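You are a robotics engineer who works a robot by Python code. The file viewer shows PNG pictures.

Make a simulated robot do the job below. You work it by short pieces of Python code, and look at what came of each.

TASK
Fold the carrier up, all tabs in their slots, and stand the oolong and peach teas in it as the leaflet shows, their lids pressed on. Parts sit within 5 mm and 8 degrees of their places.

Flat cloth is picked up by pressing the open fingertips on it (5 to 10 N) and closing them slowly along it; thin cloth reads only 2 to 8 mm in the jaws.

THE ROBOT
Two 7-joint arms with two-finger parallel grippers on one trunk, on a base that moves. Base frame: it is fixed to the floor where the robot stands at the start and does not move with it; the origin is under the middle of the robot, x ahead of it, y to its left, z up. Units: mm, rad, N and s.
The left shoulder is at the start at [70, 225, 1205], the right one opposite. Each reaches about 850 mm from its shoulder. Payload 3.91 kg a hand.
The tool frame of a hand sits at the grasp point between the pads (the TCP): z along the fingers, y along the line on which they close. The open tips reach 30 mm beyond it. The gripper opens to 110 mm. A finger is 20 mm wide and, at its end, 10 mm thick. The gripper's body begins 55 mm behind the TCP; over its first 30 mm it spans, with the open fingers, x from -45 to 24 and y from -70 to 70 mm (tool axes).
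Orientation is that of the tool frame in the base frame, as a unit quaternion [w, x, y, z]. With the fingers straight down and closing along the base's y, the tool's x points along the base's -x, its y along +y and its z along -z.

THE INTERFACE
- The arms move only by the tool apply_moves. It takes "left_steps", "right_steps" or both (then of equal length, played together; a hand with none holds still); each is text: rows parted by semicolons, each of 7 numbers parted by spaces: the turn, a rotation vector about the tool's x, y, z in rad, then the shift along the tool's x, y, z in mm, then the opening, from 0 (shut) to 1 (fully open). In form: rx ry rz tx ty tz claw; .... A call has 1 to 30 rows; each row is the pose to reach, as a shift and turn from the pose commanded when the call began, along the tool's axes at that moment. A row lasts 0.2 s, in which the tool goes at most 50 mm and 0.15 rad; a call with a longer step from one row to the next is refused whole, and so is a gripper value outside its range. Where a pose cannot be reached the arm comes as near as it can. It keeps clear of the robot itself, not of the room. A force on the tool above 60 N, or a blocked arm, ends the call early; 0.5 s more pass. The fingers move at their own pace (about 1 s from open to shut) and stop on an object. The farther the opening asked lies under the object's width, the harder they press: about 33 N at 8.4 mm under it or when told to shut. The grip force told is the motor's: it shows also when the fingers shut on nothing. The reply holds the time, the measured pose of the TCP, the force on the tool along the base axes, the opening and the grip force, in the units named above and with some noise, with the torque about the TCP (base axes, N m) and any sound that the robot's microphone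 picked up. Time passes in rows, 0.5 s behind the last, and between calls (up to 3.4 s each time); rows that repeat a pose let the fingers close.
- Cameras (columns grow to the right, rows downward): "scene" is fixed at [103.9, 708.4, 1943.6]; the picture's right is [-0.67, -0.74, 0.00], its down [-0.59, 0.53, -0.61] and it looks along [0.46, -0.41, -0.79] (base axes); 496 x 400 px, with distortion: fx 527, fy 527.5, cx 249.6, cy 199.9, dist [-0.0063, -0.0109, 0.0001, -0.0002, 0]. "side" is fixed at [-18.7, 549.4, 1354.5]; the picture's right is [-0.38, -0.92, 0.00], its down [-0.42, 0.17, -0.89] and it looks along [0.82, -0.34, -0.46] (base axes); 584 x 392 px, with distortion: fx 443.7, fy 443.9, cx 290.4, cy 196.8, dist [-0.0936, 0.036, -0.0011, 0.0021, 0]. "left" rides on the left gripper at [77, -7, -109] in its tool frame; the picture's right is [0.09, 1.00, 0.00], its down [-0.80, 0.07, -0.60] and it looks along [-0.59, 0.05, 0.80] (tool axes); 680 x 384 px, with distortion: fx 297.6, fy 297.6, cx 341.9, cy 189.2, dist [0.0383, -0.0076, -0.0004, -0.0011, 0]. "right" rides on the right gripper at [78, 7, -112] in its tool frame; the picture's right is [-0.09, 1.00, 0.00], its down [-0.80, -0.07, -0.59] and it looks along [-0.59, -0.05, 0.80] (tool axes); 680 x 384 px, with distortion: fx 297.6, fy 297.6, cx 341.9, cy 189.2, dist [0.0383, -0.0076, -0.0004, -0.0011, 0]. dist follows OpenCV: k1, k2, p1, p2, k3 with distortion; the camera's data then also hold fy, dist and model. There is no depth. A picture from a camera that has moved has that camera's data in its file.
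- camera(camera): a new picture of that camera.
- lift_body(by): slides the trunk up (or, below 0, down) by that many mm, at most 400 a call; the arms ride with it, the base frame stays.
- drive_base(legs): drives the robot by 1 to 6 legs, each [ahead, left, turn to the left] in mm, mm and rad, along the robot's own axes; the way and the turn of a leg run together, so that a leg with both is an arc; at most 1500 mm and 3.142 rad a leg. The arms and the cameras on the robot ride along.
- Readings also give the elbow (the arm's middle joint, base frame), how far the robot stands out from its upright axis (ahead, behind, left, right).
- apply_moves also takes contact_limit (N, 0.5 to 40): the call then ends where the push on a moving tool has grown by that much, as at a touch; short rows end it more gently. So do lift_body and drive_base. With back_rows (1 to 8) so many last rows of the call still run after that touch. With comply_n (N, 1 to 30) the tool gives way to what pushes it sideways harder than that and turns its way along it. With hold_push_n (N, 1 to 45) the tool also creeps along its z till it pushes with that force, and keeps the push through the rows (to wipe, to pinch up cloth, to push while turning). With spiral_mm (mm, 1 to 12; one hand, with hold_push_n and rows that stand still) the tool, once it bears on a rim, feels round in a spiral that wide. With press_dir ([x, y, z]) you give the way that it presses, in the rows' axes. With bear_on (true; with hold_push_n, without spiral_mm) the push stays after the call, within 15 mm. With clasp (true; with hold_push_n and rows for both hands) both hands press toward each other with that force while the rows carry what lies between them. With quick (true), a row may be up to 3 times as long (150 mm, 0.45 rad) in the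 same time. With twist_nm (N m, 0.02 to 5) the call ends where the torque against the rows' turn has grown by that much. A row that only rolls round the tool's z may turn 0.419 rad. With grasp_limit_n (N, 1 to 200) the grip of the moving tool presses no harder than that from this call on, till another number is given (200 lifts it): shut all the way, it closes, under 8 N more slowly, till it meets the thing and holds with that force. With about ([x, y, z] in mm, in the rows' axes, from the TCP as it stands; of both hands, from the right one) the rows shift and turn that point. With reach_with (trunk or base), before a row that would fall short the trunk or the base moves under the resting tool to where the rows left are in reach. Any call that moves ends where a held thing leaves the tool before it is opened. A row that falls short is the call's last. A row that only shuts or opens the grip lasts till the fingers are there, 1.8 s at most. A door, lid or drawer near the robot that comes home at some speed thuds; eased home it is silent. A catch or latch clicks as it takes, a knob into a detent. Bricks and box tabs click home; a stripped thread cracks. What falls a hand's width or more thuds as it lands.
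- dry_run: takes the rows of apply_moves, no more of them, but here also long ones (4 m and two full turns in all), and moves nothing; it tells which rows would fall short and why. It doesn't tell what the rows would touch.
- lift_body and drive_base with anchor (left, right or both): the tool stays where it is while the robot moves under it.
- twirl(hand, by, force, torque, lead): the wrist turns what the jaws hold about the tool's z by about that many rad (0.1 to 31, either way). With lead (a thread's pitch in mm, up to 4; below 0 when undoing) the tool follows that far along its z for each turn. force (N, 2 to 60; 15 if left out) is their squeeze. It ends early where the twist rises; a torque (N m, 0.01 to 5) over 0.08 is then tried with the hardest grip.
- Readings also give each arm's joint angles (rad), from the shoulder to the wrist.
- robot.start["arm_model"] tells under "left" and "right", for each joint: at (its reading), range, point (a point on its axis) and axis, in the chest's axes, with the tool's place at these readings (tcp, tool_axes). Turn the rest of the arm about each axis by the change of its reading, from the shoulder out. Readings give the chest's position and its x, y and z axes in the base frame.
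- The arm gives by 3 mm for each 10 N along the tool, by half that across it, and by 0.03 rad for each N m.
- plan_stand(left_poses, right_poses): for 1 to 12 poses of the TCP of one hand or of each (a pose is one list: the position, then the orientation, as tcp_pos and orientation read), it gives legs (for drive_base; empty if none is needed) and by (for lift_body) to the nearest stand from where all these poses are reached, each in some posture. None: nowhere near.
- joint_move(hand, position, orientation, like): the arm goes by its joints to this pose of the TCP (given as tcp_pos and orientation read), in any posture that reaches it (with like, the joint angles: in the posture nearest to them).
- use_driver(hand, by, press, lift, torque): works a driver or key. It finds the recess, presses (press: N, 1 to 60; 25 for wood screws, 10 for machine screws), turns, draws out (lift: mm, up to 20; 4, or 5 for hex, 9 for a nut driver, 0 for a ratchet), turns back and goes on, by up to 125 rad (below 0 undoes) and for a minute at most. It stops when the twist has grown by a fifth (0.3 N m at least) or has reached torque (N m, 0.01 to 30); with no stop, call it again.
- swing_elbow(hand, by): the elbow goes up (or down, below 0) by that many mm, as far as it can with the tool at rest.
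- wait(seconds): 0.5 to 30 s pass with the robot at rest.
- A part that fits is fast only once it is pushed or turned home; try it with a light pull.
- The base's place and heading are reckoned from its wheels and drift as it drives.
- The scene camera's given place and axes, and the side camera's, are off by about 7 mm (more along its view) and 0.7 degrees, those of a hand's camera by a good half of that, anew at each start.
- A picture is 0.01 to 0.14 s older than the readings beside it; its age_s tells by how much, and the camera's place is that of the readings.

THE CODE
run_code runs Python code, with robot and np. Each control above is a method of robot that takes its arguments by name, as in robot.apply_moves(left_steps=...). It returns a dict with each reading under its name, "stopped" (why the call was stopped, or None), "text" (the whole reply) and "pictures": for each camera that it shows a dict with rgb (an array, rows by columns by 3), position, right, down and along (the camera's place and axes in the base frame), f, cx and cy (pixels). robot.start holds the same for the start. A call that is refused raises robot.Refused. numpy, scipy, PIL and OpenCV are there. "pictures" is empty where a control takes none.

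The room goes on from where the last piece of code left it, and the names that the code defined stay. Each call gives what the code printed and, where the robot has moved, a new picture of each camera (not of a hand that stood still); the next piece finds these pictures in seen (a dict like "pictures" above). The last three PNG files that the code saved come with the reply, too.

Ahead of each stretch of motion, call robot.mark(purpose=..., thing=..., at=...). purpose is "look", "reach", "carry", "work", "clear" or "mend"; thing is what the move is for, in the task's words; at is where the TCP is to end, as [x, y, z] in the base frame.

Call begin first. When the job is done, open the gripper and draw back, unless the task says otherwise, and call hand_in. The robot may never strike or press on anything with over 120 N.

Request:
begin()

```text
The code runs in /workdir/runs/start0.
t: 0.0
left_tcp_pos: [434.3, 220.0, 1184.5]
left_orientation: [-0.001, -0.001, 1.0, 0.001]
left_wrist_force: [-0.3, -0.6, -0.3]
left_ft_torque: [-0.01, 0.01, -0.02]
left_gripper_width: 109.9
left_grasp_force: 0.1
left_joint angles: [2.728, 0.625, -2.295, 1.843, -1.463, 0.848, 2.492]
left_elbow: [183.5, 385.5, 1427.8]
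right_tcp_pos: [538.7, -159.1, 1168.3]
right_orientation: [0.0, 0.0, 1.0, 0.0]
right_wrist_force: [-0.5, 0.1, 0.9]
right_ft_torque: [-0.03, 0.01, 0.01]
right_gripper_width: 110.0
right_grasp_force: 0.2
right_joint angles: [2.421, 0.316, -2.236, 1.361, -1.461, 0.838, 2.386]
right_elbow: [270.7, -304.9, 1415.3]
trunk travel left (down, up): [-700.0, 240.0]
robot x, y, heading: [-3.5, -3.2, -0.005]
stands out: [590.0, 265.0, 468.0, 383.0]
chest position: [4.5, 0.1, 1204.2]
chest axes: [[1.0, 0.0, -0.004], [0.0, 1.0, -0.0004], [0.004, 0.0004, 1.0]]
at 0 s; pictures: scene, right, left, side
```

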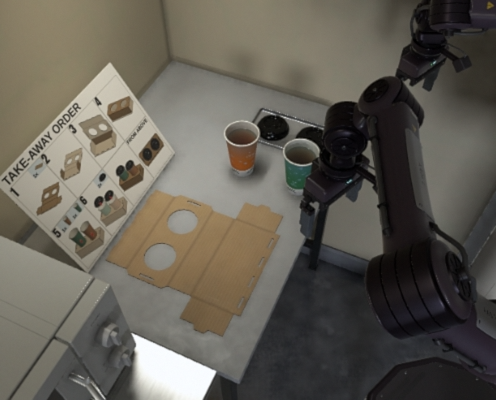

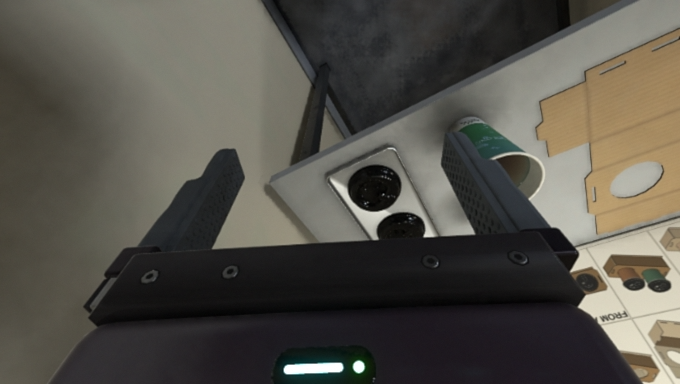

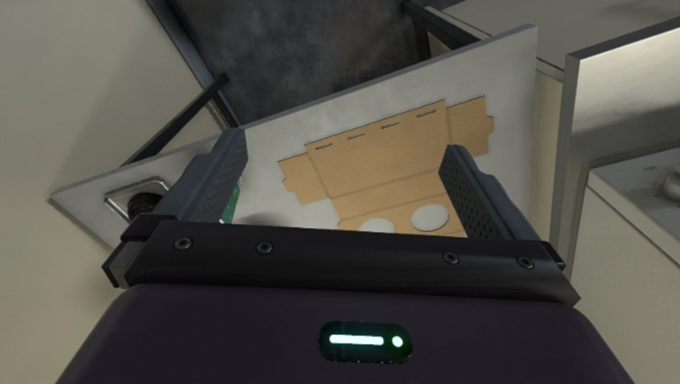

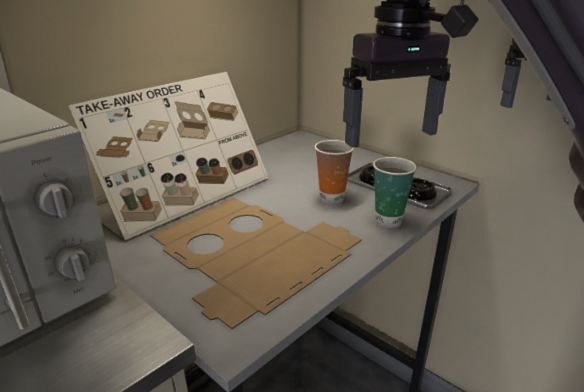

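```python
from PIL import Image
import cv2, os
print(robot.start.keys())
P=robot.start['pictures']
for k,v in P.items():
    print(k,{a:(b if a!='rgb' else b.shape) for a,b in v.items()})
def save(img,name,box=None,s=1,interp=cv2.INTER_CUBIC):
    im=img if box is None else img[box[1]:box[3],box[0]:box[2]]
    im=cv2.resize(np.ascontiguousarray(im),None,fx=s,fy=s,interpolation=interp)
    Image.fromarray(im).save(name)
save(P['side']['rgb'],'a.png',(60,60,280,250),5)
save(P['scene']['rgb'],'b.png',(0,55,185,280),5)
save(P['scene']['rgb'],'c.png',(90,90,340,345),4)
print(robot.start['arm_model'])
```

```text
dict_keys(['stopped', 'text', 't', 'left_tcp_pos', 'left_orientation', 'left_wrist_force', 'left_ft_torque', 'left_gripper_width', 'left_grasp_force', 'left_joint angles', 'left_elbow', 'right_tcp_pos', 'right_orientation', 'right_wrist_force', 'right_ft_torque', 'right_gripper_width', 'right_grasp_force', 'right_joint angles', 'right_elbow', 'trunk travel left (down, up)', 'robot x, y, heading', 'stands out', 'chest position', 'chest axes', 'pictures', 'arm_model'])
scene {'position': array([ 103.9,  708.4, 1943.6]), 'right': array([-0.6685, -0.7437,  0.    ]), 'down': array([-0.5873,  0.5279, -0.6135]), 'along': array([ 0.4562, -0.4101, -0.7897]), 'f': 527.0, 'cx': 249.6, 'cy': 199.9, 'fy': 527.5, 'dist': array([-0.0063, -0.0109,  0.0001, -0.0002,  0.    ]), 'model': 'radial', 'age_s': 0.092, 'rgb': (400, 496, 3)}
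right {'position': array([ 461.1, -152.5, 1278. ]), 'right': array([ 8.790e-02,  9.961e-01, -3.000e-04]), 'down': array([ 0.8015, -0.0706,  0.5937]), 'along': array([ 0.5914, -0.0524, -0.8046]), 'f': 297.6, 'cx': 341.9, 'cy': 189.2, 'fy': 297.6, 'dist': array([ 0.0383, -0.0076, -0.0004, -0.0011,  0.    ]), 'model': 'radial', 'age_s': 0.055, 'rgb': (384, 680, 3)}
left {'position': array([ 358.6,  213.1, 1293.2]), 'right': array([-8.840e-02,  9.961e-01, -4.000e-04]), 'down': array([0.8025, 0.0715, 0.5922]), 'along': array([ 0.5899,  0.052 , -0.8058]), 'f': 297.6, 'cx': 341.9, 'cy': 189.2, 'fy': 297.6, 'dist': array([ 0.0383, -0.0076, -0.0004, -0.0011,  0.    ]), 'model': 'radial', 'age_s': 0.052, 'rgb': (384, 680, 3)}
side {'position': array([ -18.7,  549.4, 1354.5]), 'right': array([-0.3809, -0.9246,  0.    ]), 'down': array([-0.4218,  0.1737, -0.8899]), 'along': array([ 0.8228, -0.3389, -0.4561]), 'f': 443.7, 'cx': 290.4, 'cy': 196.8, 'fy': 443.9, 'dist': array([-0.0936,  0.036 , -0.0011,  0.0021,  0.    ]), 'model': 'radial', 'age_s': 0.067, 'rgb': (392, 584, 3)}
{'left': {'at': [2.7283, 0.62535, -2.29424, 1.84342, -1.46328, 0.84806, 2.49163], 'range': [[-1.15192, 2.96706], [-0.40143, 2.56563], [-2.56563, 2.56563], [0.03491, 2.51327], [-1.46608, 1.46608], [-2.00713, 2.00713], [-3.00197, 3.00197]], 'point': [[65.2, 154.5, 0.5], [65.2, 224.5, 0.6], [94.2, 277.1, 67.5], [177.6, 387.9, 226.5], [377.9, 184.2, 222.6], [423.0, 218.2, 173.4], [423.4, 218.3, 118.4]], 'axis': [[0.0, -1.0, -0.0004], [-0.9174, -0.0002, 0.3979], [-0.3226, -0.5851, -0.744], [0.5334, 0.537, -0.6536], [-0.5212, -0.3999, -0.7539], [-0.6052, 0.7961, -0.0039], [-0.0071, -0.0005, 1.0]], 'slides': [False, False, False, False, False, False, False], 'tcp': [424.4, 218.3, -16.6], 'tool_axes': [[-1.0, 0.0, -0.0071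], [0.0, 1.0, 0.0005], [0.0071, 0.0005, -1.0]]}, 'right': {'at': [2.42077, 0.31538, -2.23612, 1.36153, -1.46119, 0.83828, 2.38499], 'range': [[-1.15192, 2.96706], [-0.40143, 2.56563], [-2.56563, 2.56563], [0.03491, 2.51327], [-1.46608, 1.46608], [-2.00713, 2.00713], [-3.00197, 3.00197]], 'point': [[65.2, -155.5, 0.4], [65.2, -225.5, 0.4], [121.4, -253.5, 64.9], [265.0, -303.7, 210.9], [486.1, -122.7, 206.6], [527.0, -161.0, 156.7], [527.4, -161.0, 101.7]], 'axis': [[0.0, -1.0, -0.0004], [0.7539, 0.0003, -0.657], [0.6246, -0.3105, 0.7166], [-0.4673, 0.5866, 0.6614], [0.4809, -0.4591, 0.7469], [0.6863, 0.7273, 0.0052], [0.0073, 0.0003, -1.0]], 'slides': [False, False, False, False, False, False, False], 'tcp': [528.4, -160.9, -33.3], 'tool_axes': [[-1.0, -0.0002, -0.0073], [-0.0002, 1.0, 0.0003], [0.0073, 0.0003, -1.0]]}}
at 0 s; pictures: a.png, b.png, c.png
```

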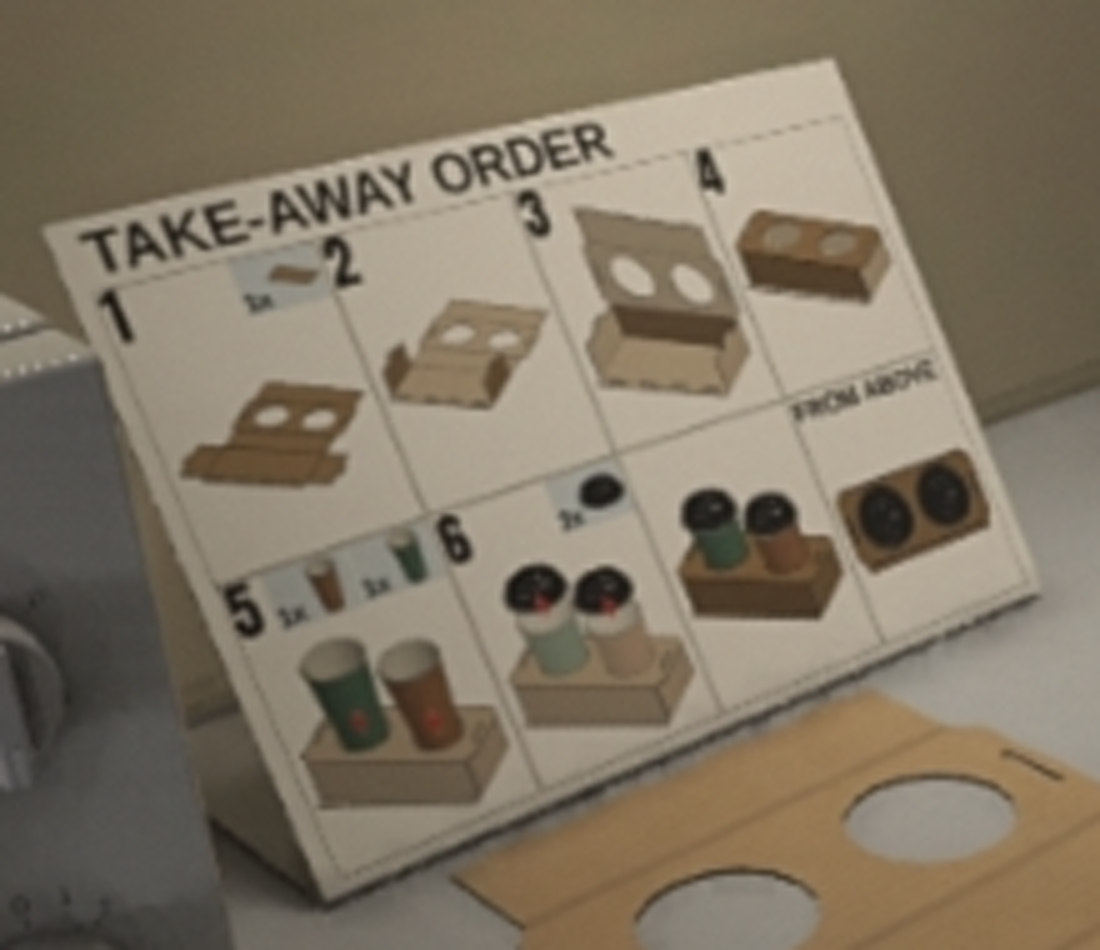

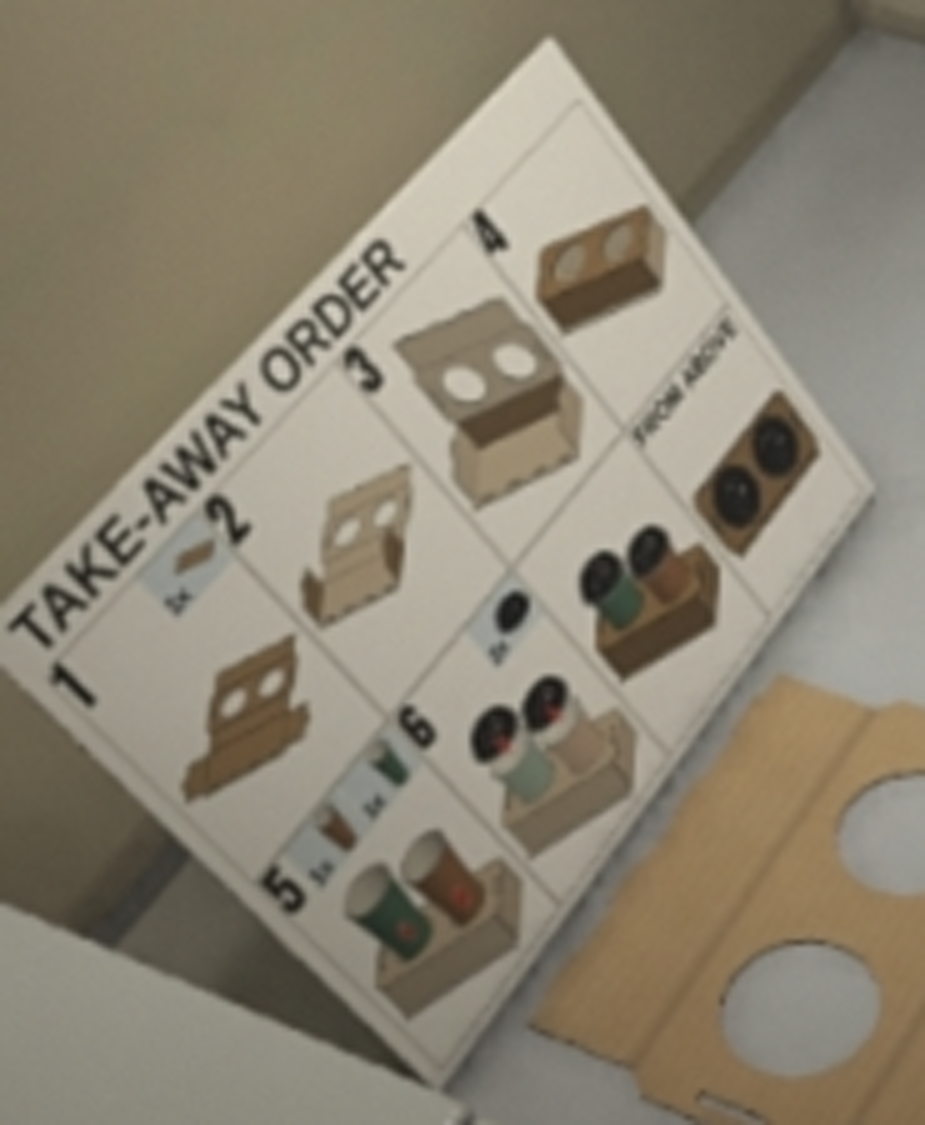

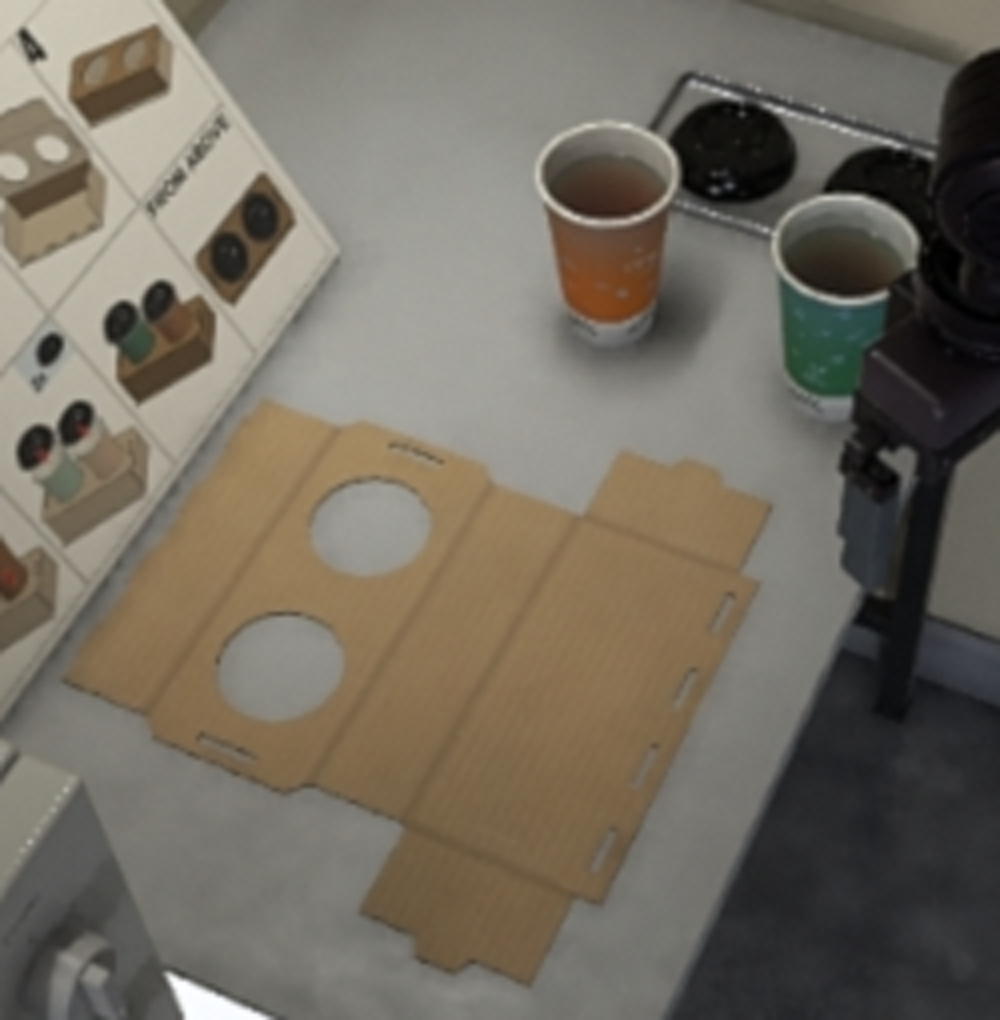

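```python
def grab(cam,n=8):
    acc=None
    for i in range(n):
        r=robot.camera(camera=cam)
        p=r['pictures'][cam]
        acc=p['rgb'].astype(np.float32) if acc is None else acc+p['rgb']
    q=dict(p); q['rgb']=np.clip(acc/n+0.5,0,255).astype(np.uint8); q['f32']=acc/n
    return q
import time
t0=time.time()
A={c:grab(c,8) for c in ['scene','side','left','right']}
print(time.time()-t0)
r=robot.camera(camera='side'); print(r['text'])
save(A['side']['rgb'],'a.png',(140,180,380,340),5)
save(A['left']['rgb'],'b.png',(260,80,510,250),5)
save(A['right']['rgb'],'c.png',(440,0,680,384),3)
```

```text
9.100513935089111
taken
at 0 s; pictures: a.png, b.png, c.png
```

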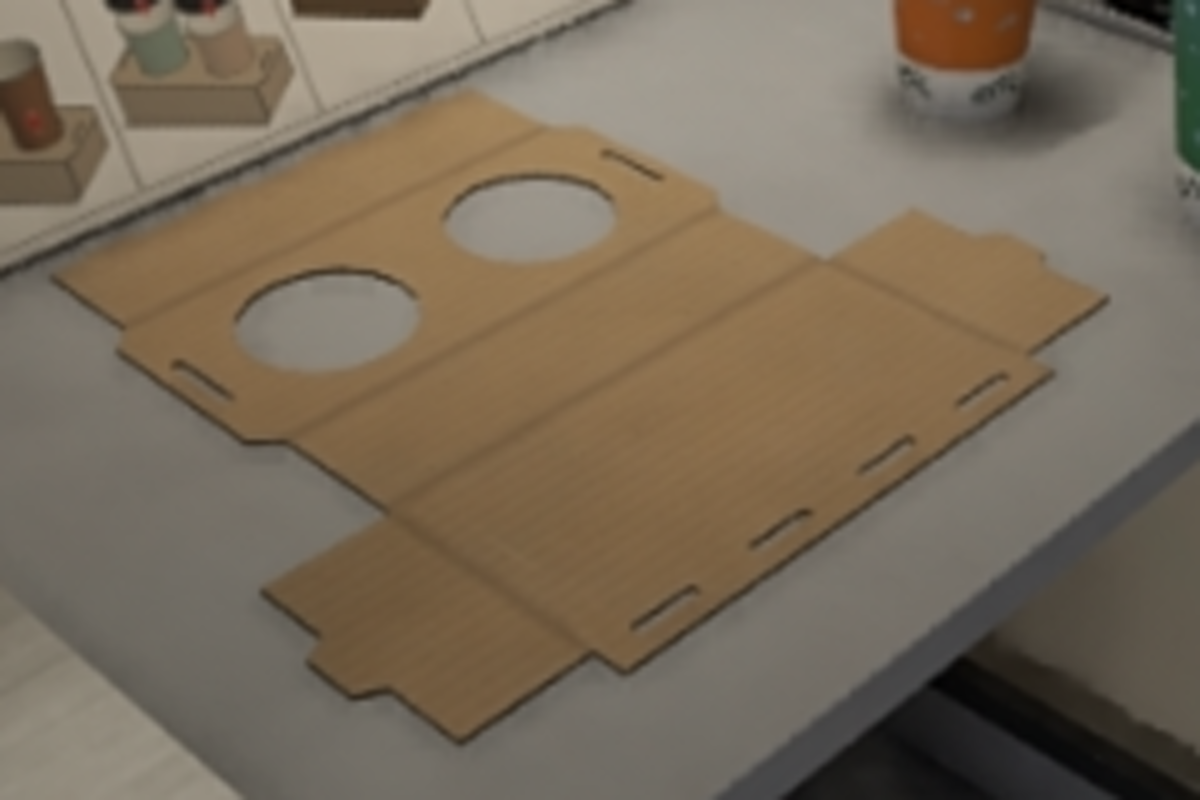

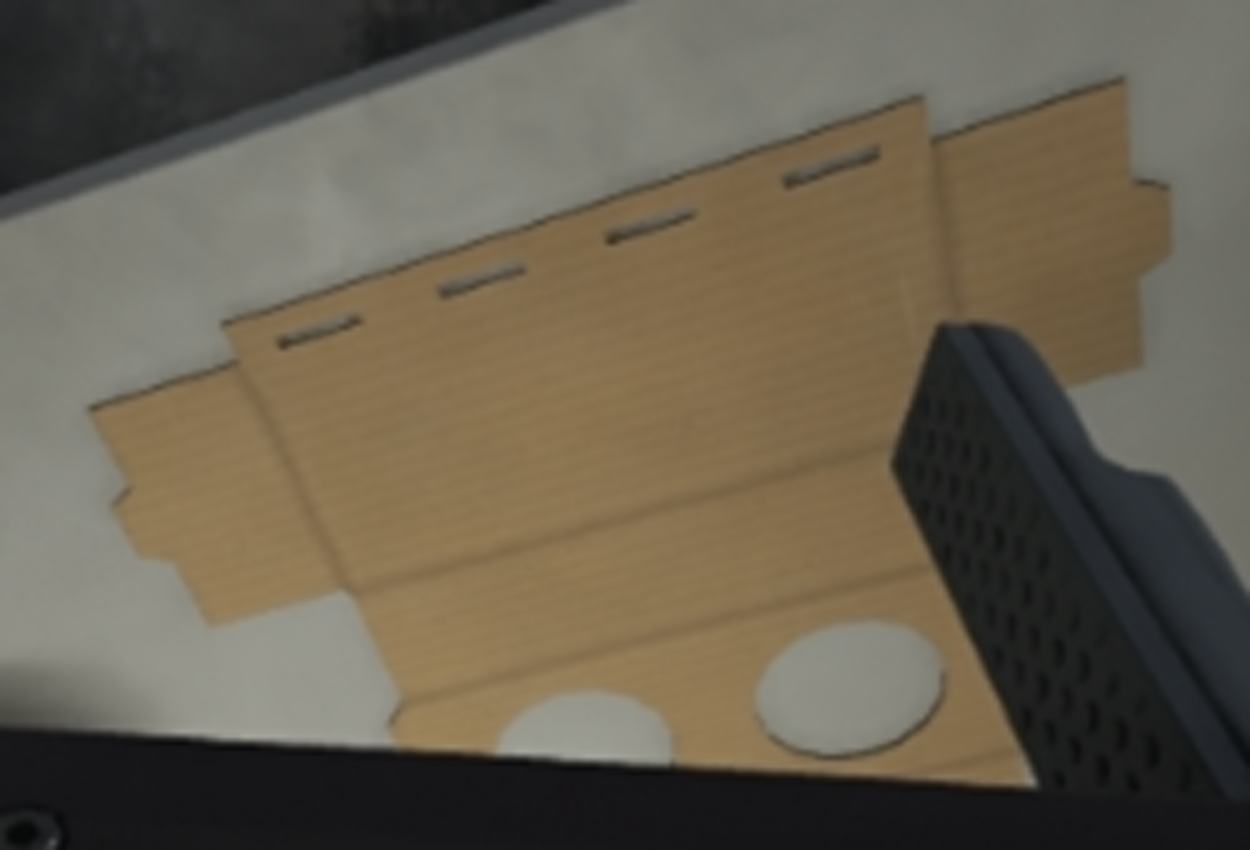

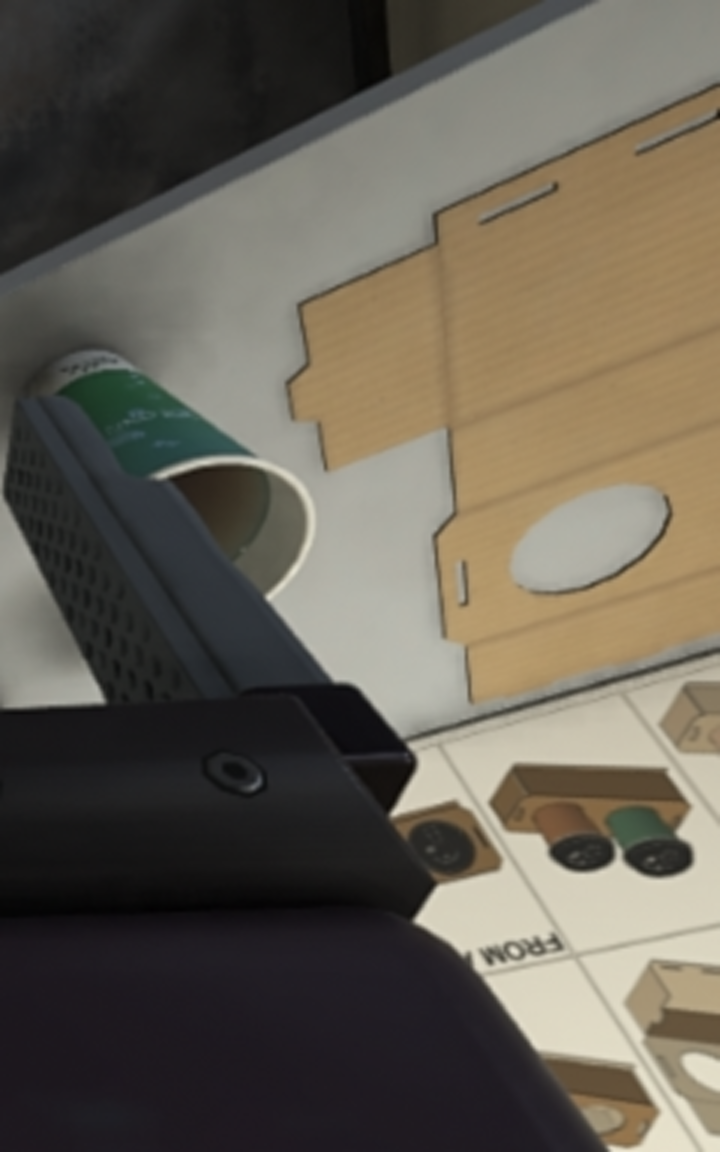

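```python
from scipy.spatial.transform import Rotation as Rot
from scipy.optimize import least_squares
def camK(p): return np.array([[p['f'],0,p['cx']],[0,p['fy'],p['cy']],[0,0,1.]])
def camR(p):
    R=np.array([p['right'],p['down'],p['along']],float)
    U,_,Vt=np.linalg.svd(R); return U@Vt
def proj(p,X):
    X=np.atleast_2d(np.array(X,float)); Y=(X-p['position'])@camR(p).T
    uv,_=cv2.projectPoints(Y.reshape(-1,1,3),np.zeros(3),np.zeros(3),camK(p),np.array(p['dist'],float))
    return uv.reshape(-1,2)
def ray(p,uv):
    u=cv2.undistortPoints(np.array(uv,float).reshape(-1,1,2),camK(p),np.array(p['dist'],float)).reshape(-1,2)
    d=np.c_[u,np.ones(len(u))]@camR(p); return d/np.linalg.norm(d,axis=1)[:,None]
def onz(p,uv,z):
    d=ray(p,uv); t=(z-p['position'][2])/d[:,2]; return p['position']+d*t[:,None]
def tri(obs):
    M=np.zeros((3,3)); b=np.zeros(3)
    for p,uv in obs:
        d=ray(p,uv)[0]; Q=np.eye(3)-np.outer(d,d); M+=Q; b+=Q@p['position']
    return np.linalg.solve(M,b)
def px(c,box,s): return (np.array(c,float)+0.5)/s-0.5+np.array(box[:2])
B={'side':((140,180),5),'scene':((90,90),4),'left':((260,80),5),'right':((440,0),3)}
pts={
'bFL':dict(side=(627,673),scene=(601,903),left=(922,97)),
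'bFR':dict(side=(1055,373),scene=(760,581),left=(222,323),right=(435,213)),
'lFO':dict(side=(461,742),scene=(531,984),left=(1126,78)),
'lBO':dict(side=(262,592),scene=(361,911),left=(1143,366)),
'rFO':dict(side=(1108,297),scene=(772,504),left=(89,408),right=(299,304)),
'rBO':dict(side=(912,209),scene=(623,450),left=(213,627),right=(327,471)),
'fL':dict(side=(52,277),scene=(64,680)),
'fR':dict(side=(472,90),scene=(265,400),right=(472,703)),
'bBR':dict(side=(824,260),scene=(582,516),left=(345,590),right=(450,428)),
'bBL':dict(side=(388,511),scene=(405,823)),
}
obs={k:{c:px(v,*B[c]) for c,v in d.items()} for k,d in pts.items()}
for k,d in obs.items():
    X=tri([(A[c],uv) for c,uv in d.items()])
    print(k,X.round(1),{c:(proj(A[c],X)[0]-uv).round(1).tolist() for c,uv in d.items()})
save(A['side']['rgb'],'a.png',(290,110,490,250),6)
save(A['scene']['rgb'],'b.png',(205,95,345,215),8)
save(A['right']['rgb'],'c.png',(255,100,560,260),4)
```

```text
bFL [501.7 378.2 859.3] {'side': [0.8, 1.0], 'scene': [0.5, 0.1], 'left': [0.8, 2.0]}
bFR [600.9 165.1 855.1] {'side': [0.6, 1.9], 'scene': [-1.1, 0.9], 'left': [-3.8, 3.6], 'right': [3.8, -2.8]}
lFO [492.3 436.9 857.6] {'side': [0.7, 1.4], 'scene': [0.7, -0.1], 'left': [0.9, 2.2]}
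lBO [587.6 480.  856.3] {'side': [0.9, 1.6], 'scene': [0.8, 0.5], 'left': [0.8, 2.9]}
rFO [638.1 119.  855.6] {'side': [0.8, 2.4], 'scene': [-1.2, 1.0], 'left': [-4.4, 3.8], 'right': [3.6, -1.9]}
rBO [733.7 161.8 855.4] {'side': [1.0, 2.4], 'scene': [-1.4, 1.3], 'left': [-4.1, 4.1], 'right': [3.3, -1.6]}
fL [827.4 523.1 857.4] {'side': [0.3, -0.1], 'scene': [-0.2, 0.2]}
fR [926.  306.7 854.9] {'side': [1.3, 0.8], 'scene': [-0.7, 0.1], 'right': [1.0, 0.9]}
bBR [712.1 214.1 854.6] {'side': [0.9, 2.0], 'scene': [-0.8, 0.9], 'left': [-2.6, 4.3], 'right': [2.6, -2.4]}
bBL [614.  430.1 861. ] {'side': [0.1, -0.0], 'scene': [-0.0, 0.0]}
at 0 s; pictures: a.png, b.png, c.png
```

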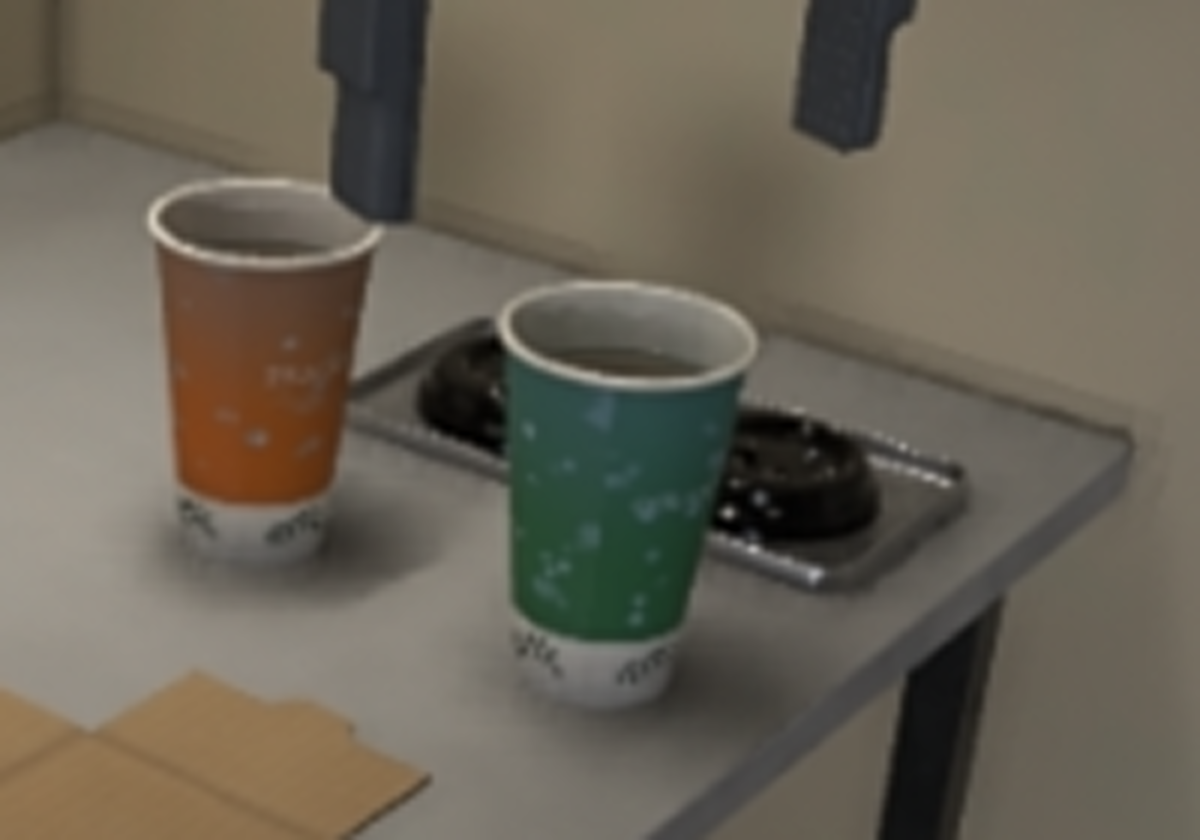

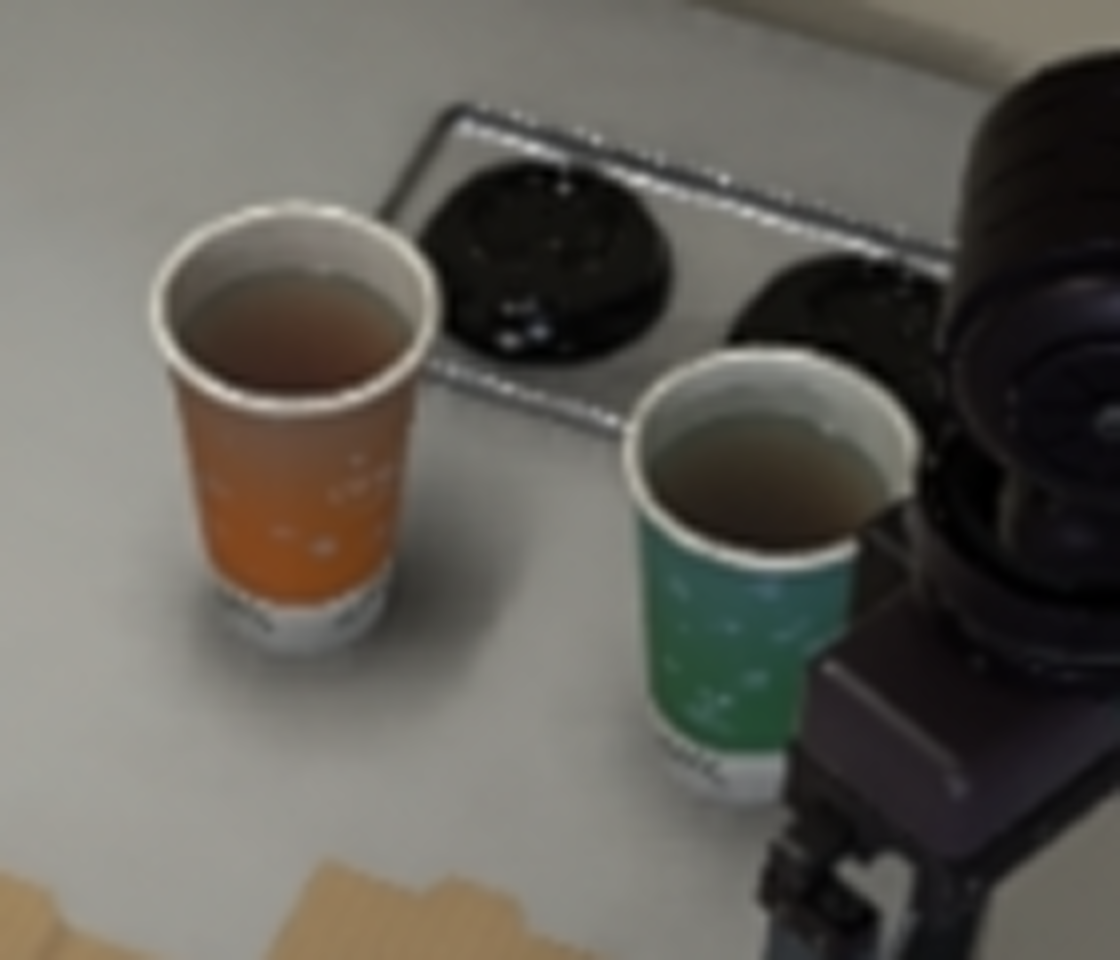

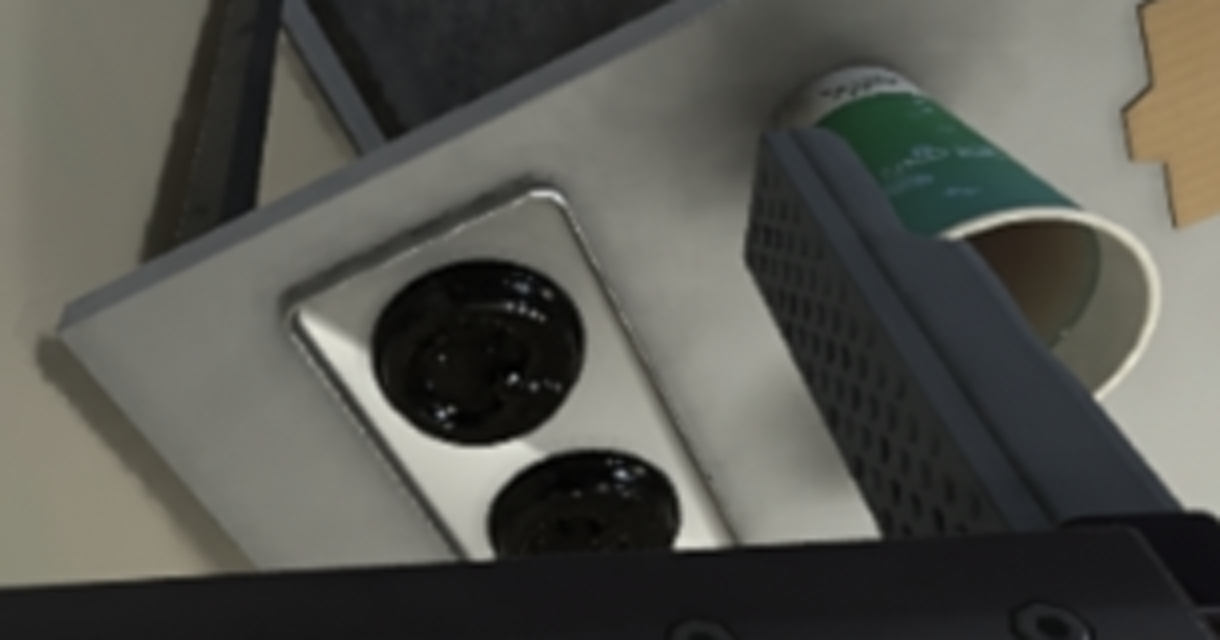

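```python
def corr(p,x):
    q=dict(p); R=camR(p); dR=Rot.from_rotvec(x[:3]).as_matrix()
    R2=dR@R
    q['right'],q['down'],q['along']=R2; q['position']=p['position']+x[3:]@R
    return q
cams=['scene','side','left','right']; names=list(obs)
sig={'scene':(0.007,4,4,7),'side':(0.007,4,4,7),'left':(0.004,2.3,2.3,4),'right':(0.004,2.3,2.3,4)}
X0=np.array([tri([(A[c],uv) for c,uv in obs[k].items()])[:2] for k in names])
def res(v):
    cx=v[:24].reshape(4,6); z=v[24]; X=v[25:].reshape(-1,2); r=[]
    C={c:corr(A[c],cx[i]) for i,c in enumerate(cams)}
    for i,c in enumerate(cams):
        s=sig[c]; r+=list(cx[i,:3]/s[0])+list(cx[i,3:]/np.array(s[1:]))
    for j,k in enumerate(names):
        for c,uv in obs[k].items(): r+=list((proj(C[c],[*X[j],z])[0]-uv)/0.4)
    return np.array(r)
s=least_squares(res,np.r_[np.zeros(24),856,X0.ravel()],x_scale='jac')
cx=s.x[:24].reshape(4,6); zT=s.x[24]; XX=dict(zip(names,s.x[25:].reshape(-1,2)))
print(cx.round(4),zT,np.sqrt((s.fun[24:]**2).mean())*0.4)
cov=np.linalg.inv(s.jac.T@s.jac); print(np.sqrt(np.diag(cov))[24:29])
CX={c:cx[i] for i,c in enumerate(cams)}
C={c:corr(A[c],CX[c]) for c in cams}
for k in XX: print(k,XX[k].round(1))
d=(XX['lFO']-XX['rFO'])+(XX['lBO']-XX['rBO']); th=np.arctan2(d[1],d[0])-np.pi/2
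print('th',th,np.degrees(th))
# carrier frame: origin at mid of back crease; u = away from the robot, v = left
O=(XX['bBL']+XX['bBR'])/2
eu=np.array([np.cos(th),np.sin(th),0]); ev=np.array([-np.sin(th),np.cos(th),0]); ez=np.array([0,0,1.])
O3=np.array([*O,zT])
def W(u,v,h=0): return O3+eu*u+ev*v+ez*h
def L(X): X=np.array(X,float)-O3; return np.array([X@eu,X@ev,X@ez]).T
for k in XX: print(k,L([*XX[k],zT]).round(1))
def topview(p,ur=(-180,300),vr=(-250,250),h=0,s=2.4,grid=50):
    us=np.arange(ur[1],ur[0],-1/s); vs=np.arange(vr[1],vr[0],-1/s)
    U,V=np.meshgrid(us,vs,indexing='ij')
    X=O3+U[...,None]*eu+V[...,None]*ev+ez*h
    Y=(X-p['position'])@camR(p).T
    x=Y[...,0]/Y[...,2]; y=Y[...,1]/Y[...,2]; k1,k2,p1,p2,k3=p['dist']; r2=x*x+y*y
    f=1+k1*r2+k2*r2**2+k3*r2**3
    mx=(x*f+2*p1*x*y+p2*(r2+2*x*x))*p['f']+p['cx']; my=(y*f+p1*(r2+2*y*y)+2*p2*x*y)*p['fy']+p['cy']
    bad=(Y[...,2]<=0)|(r2>3); mx[bad]=-10
    im=cv2.remap(p['rgb'],mx.astype(np.float32),my.astype(np.float32),cv2.INTER_CUBIC)
    if grid:
        for u in range(int(np.ceil(ur[0]/grid))*grid,int(ur[1])+1,grid):
            r=int(round((ur[1]-u)*s)); cv2.putText(im,str(u),(2,r-2),0,0.45,(255,255,0),1)
            for v in range(int(np.ceil(vr[0]/grid))*grid,int(vr[1])+1,grid):
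                c=int(round((vr[1]-v)*s)); cv2.drawMarker(im,(c,r),(0,255,255),cv2.MARKER_CROSS,7,1)
        for v in range(int(np.ceil(vr[0]/grid))*grid,int(vr[1])+1,grid):
            c=int(round((vr[1]-v)*s)); cv2.putText(im,str(v),(c+2,12),0,0.45,(255,255,0),1)
    return im
Image.fromarray(topview(C['scene'],(-160,270),(-210,210),s=2.8)).save('a.png')
Image.fromarray(topview(C['side'],(-160,270),(-210,210),s=2.8)).save('b.png')
Image.fromarray(topview(C['scene'],(-300,500),(-600,500),s=1.1,grid=100)).save('c.png')
```

```text
[[ 5.3000e-03  5.9000e-03  2.5000e-03 -1.3090e-01  3.7500e-01  5.8714e+00]
 [ 7.4000e-03  3.0000e-04 -5.7000e-03 -2.8522e+00  4.4538e+00 -3.5775e+00]
 [ 4.5000e-03  2.2000e-03 -1.2000e-03 -1.2288e+00  2.9063e+00 -5.3233e+00]
 [-7.0000e-04 -3.0000e-04  4.1000e-03 -8.2100e-02 -1.7058e+00  1.5644e+00]] 843.7264279559669 0.18327691916454078
[3.70581999 2.56773555 2.359939   2.85868851 2.08666583]
bFL [507.9 382.7]
bFR [604.8 167.4]
lFO [497.4 442.7]
lBO [594.2 486.4]
rFO [642.9 120.5]
rBO [740.  164.2]
fL [833.1 529.8]
fR [929.5 313. ]
bBR [717.6 217.3]
bBL [621.  434.6]
th 0.4244377275035762 24.31849045207862
bFL [-123.7  118.2    0. ]
bFR [-124. -118.    0.]
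lFO [-108.6  177.2    0. ]
lBO [ -2.3 177.2   0. ]
rFO [-108.7 -176.4    0. ]
rBO [  -2.2 -176.6    0. ]
fL [233.2 118.3   0. ]
fR [ 231.8 -118.9    0. ]
bBR [  -0.7 -118.9    0. ]
bBL [  0.7 118.9   0. ]
at 0 s; pictures: a.png, b.png, c.png
```

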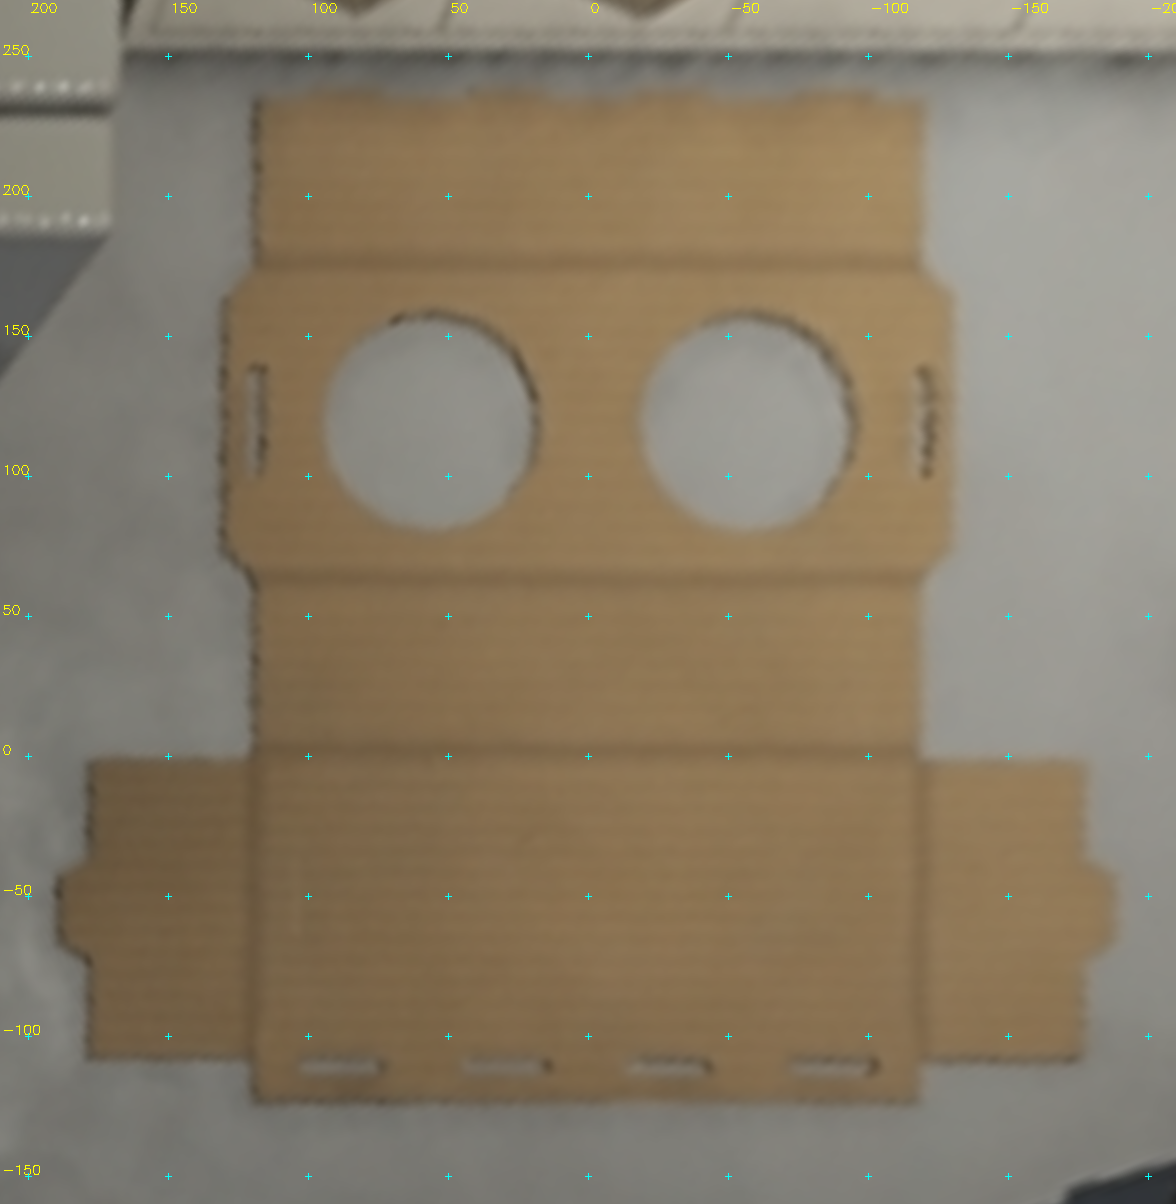

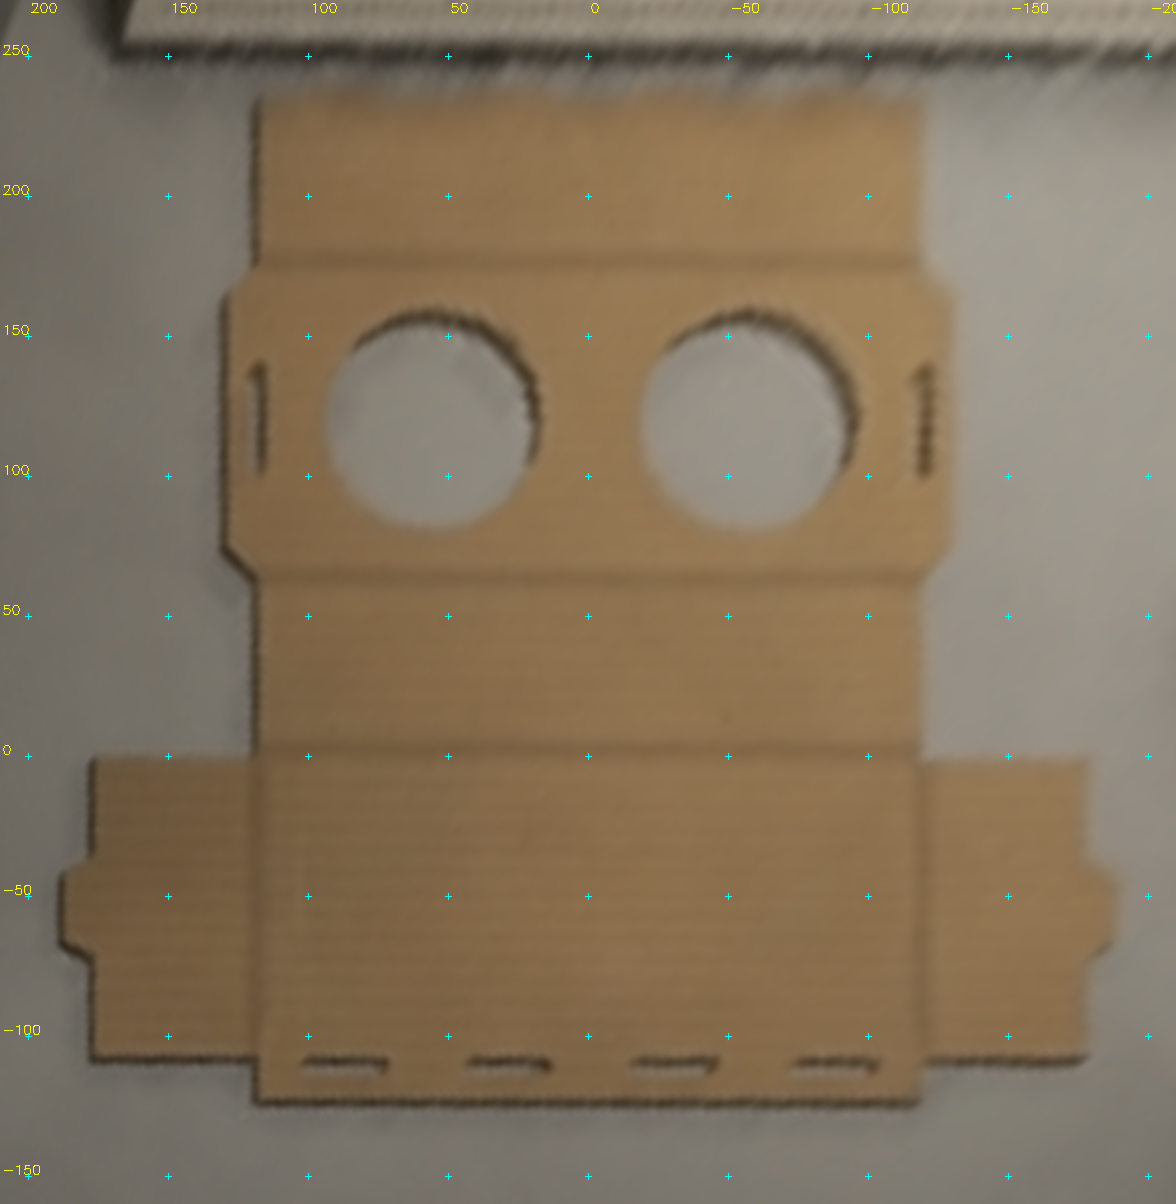

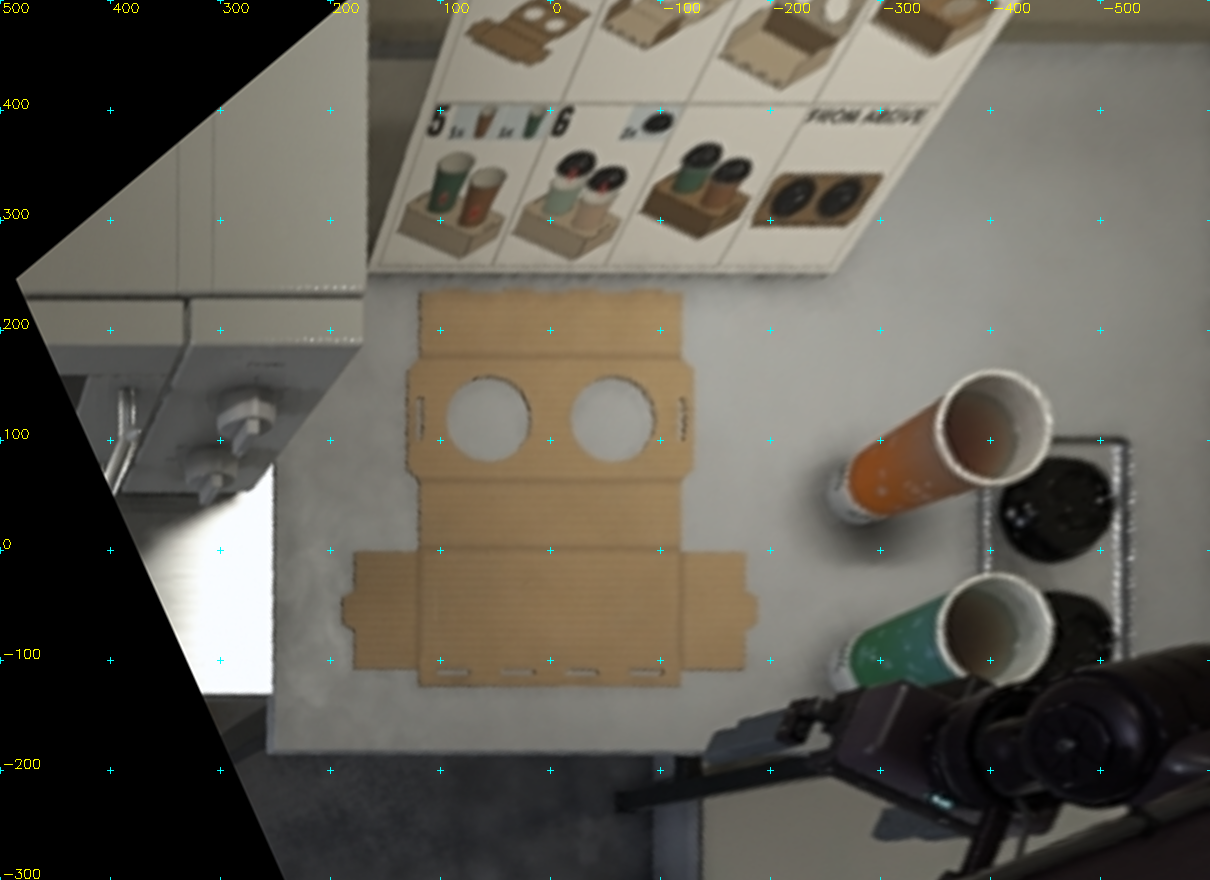

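```python
save(A['side']['rgb'],'a.png',(0,0,584,392),2.2)
save(A['scene']['rgb'],'b.png',(0,0,496,400),2.5)
# leaflet corners
lf={'TL':dict(side=px((45,225),(60,60),5),scene=None),
'TR':dict(side=px((833,58),(60,60),5),scene=px((550,37),(0,55),5)),
'BR':dict(side=px((1041,592),(60,60),5),scene=px((874,494),(0,55),5)),
'BL':dict(side=px((326,900),(60,60),5),scene=px((441,1086),(0,55),5))}
LF={}
for k in ['TR','BR','BL']:
    LF[k]=tri([(C[c],uv) for c,uv in lf[k].items()]); print(k,L(LF[k]).round(1))
def planeview(p,o,ex,ey,w,h,s):
    a=np.arange(0,w,1/s); b=np.arange(0,h,1/s); Bv,Av=np.meshgrid(b,a,indexing='ij')
    X=o+Av[...,None]*ex+Bv[...,None]*ey
    Y=(X-p['position'])@camR(p).T
    x=Y[...,0]/Y[...,2]; y=Y[...,1]/Y[...,2]; k1,k2,p1,p2,k3=p['dist']; r2=x*x+y*y
    f=1+k1*r2+k2*r2**2+k3*r2**3
    mx=(x*f+2*p1*x*y+p2*(r2+2*x*x))*p['f']+p['cx']; my=(y*f+p1*(r2+2*y*y)+2*p2*x*y)*p['fy']+p['cy']
    bad=(Y[...,2]<=0)|(r2>3); mx[bad]=-10
    return cv2.remap(p['rgb'],mx.astype(np.float32),my.astype(np.float32),cv2.INTER_LANCZOS4)
lex=LF['BR']-LF['BL']; lw=np.linalg.norm(lex); lex/=lw
ley=LF['BR']-LF['TR']; lh=np.linalg.norm(ley); ley/=lh
lo=LF['TR']-lex*lw
print(lw,lh)
im=planeview(C['side'],lo,lex,ley,lw,lh,3.2)
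Image.fromarray(np.clip(im*1.4,0,255).astype(np.uint8)).save('c.png')
```

```text
TR [ 401.5 -256.7  264.9]
BR [ 249.3 -252.3    1.6]
BL [251.9 166.3   3. ]
418.58981239432285 304.18139294082795
at 0 s; pictures: a.png, b.png, c.png
```

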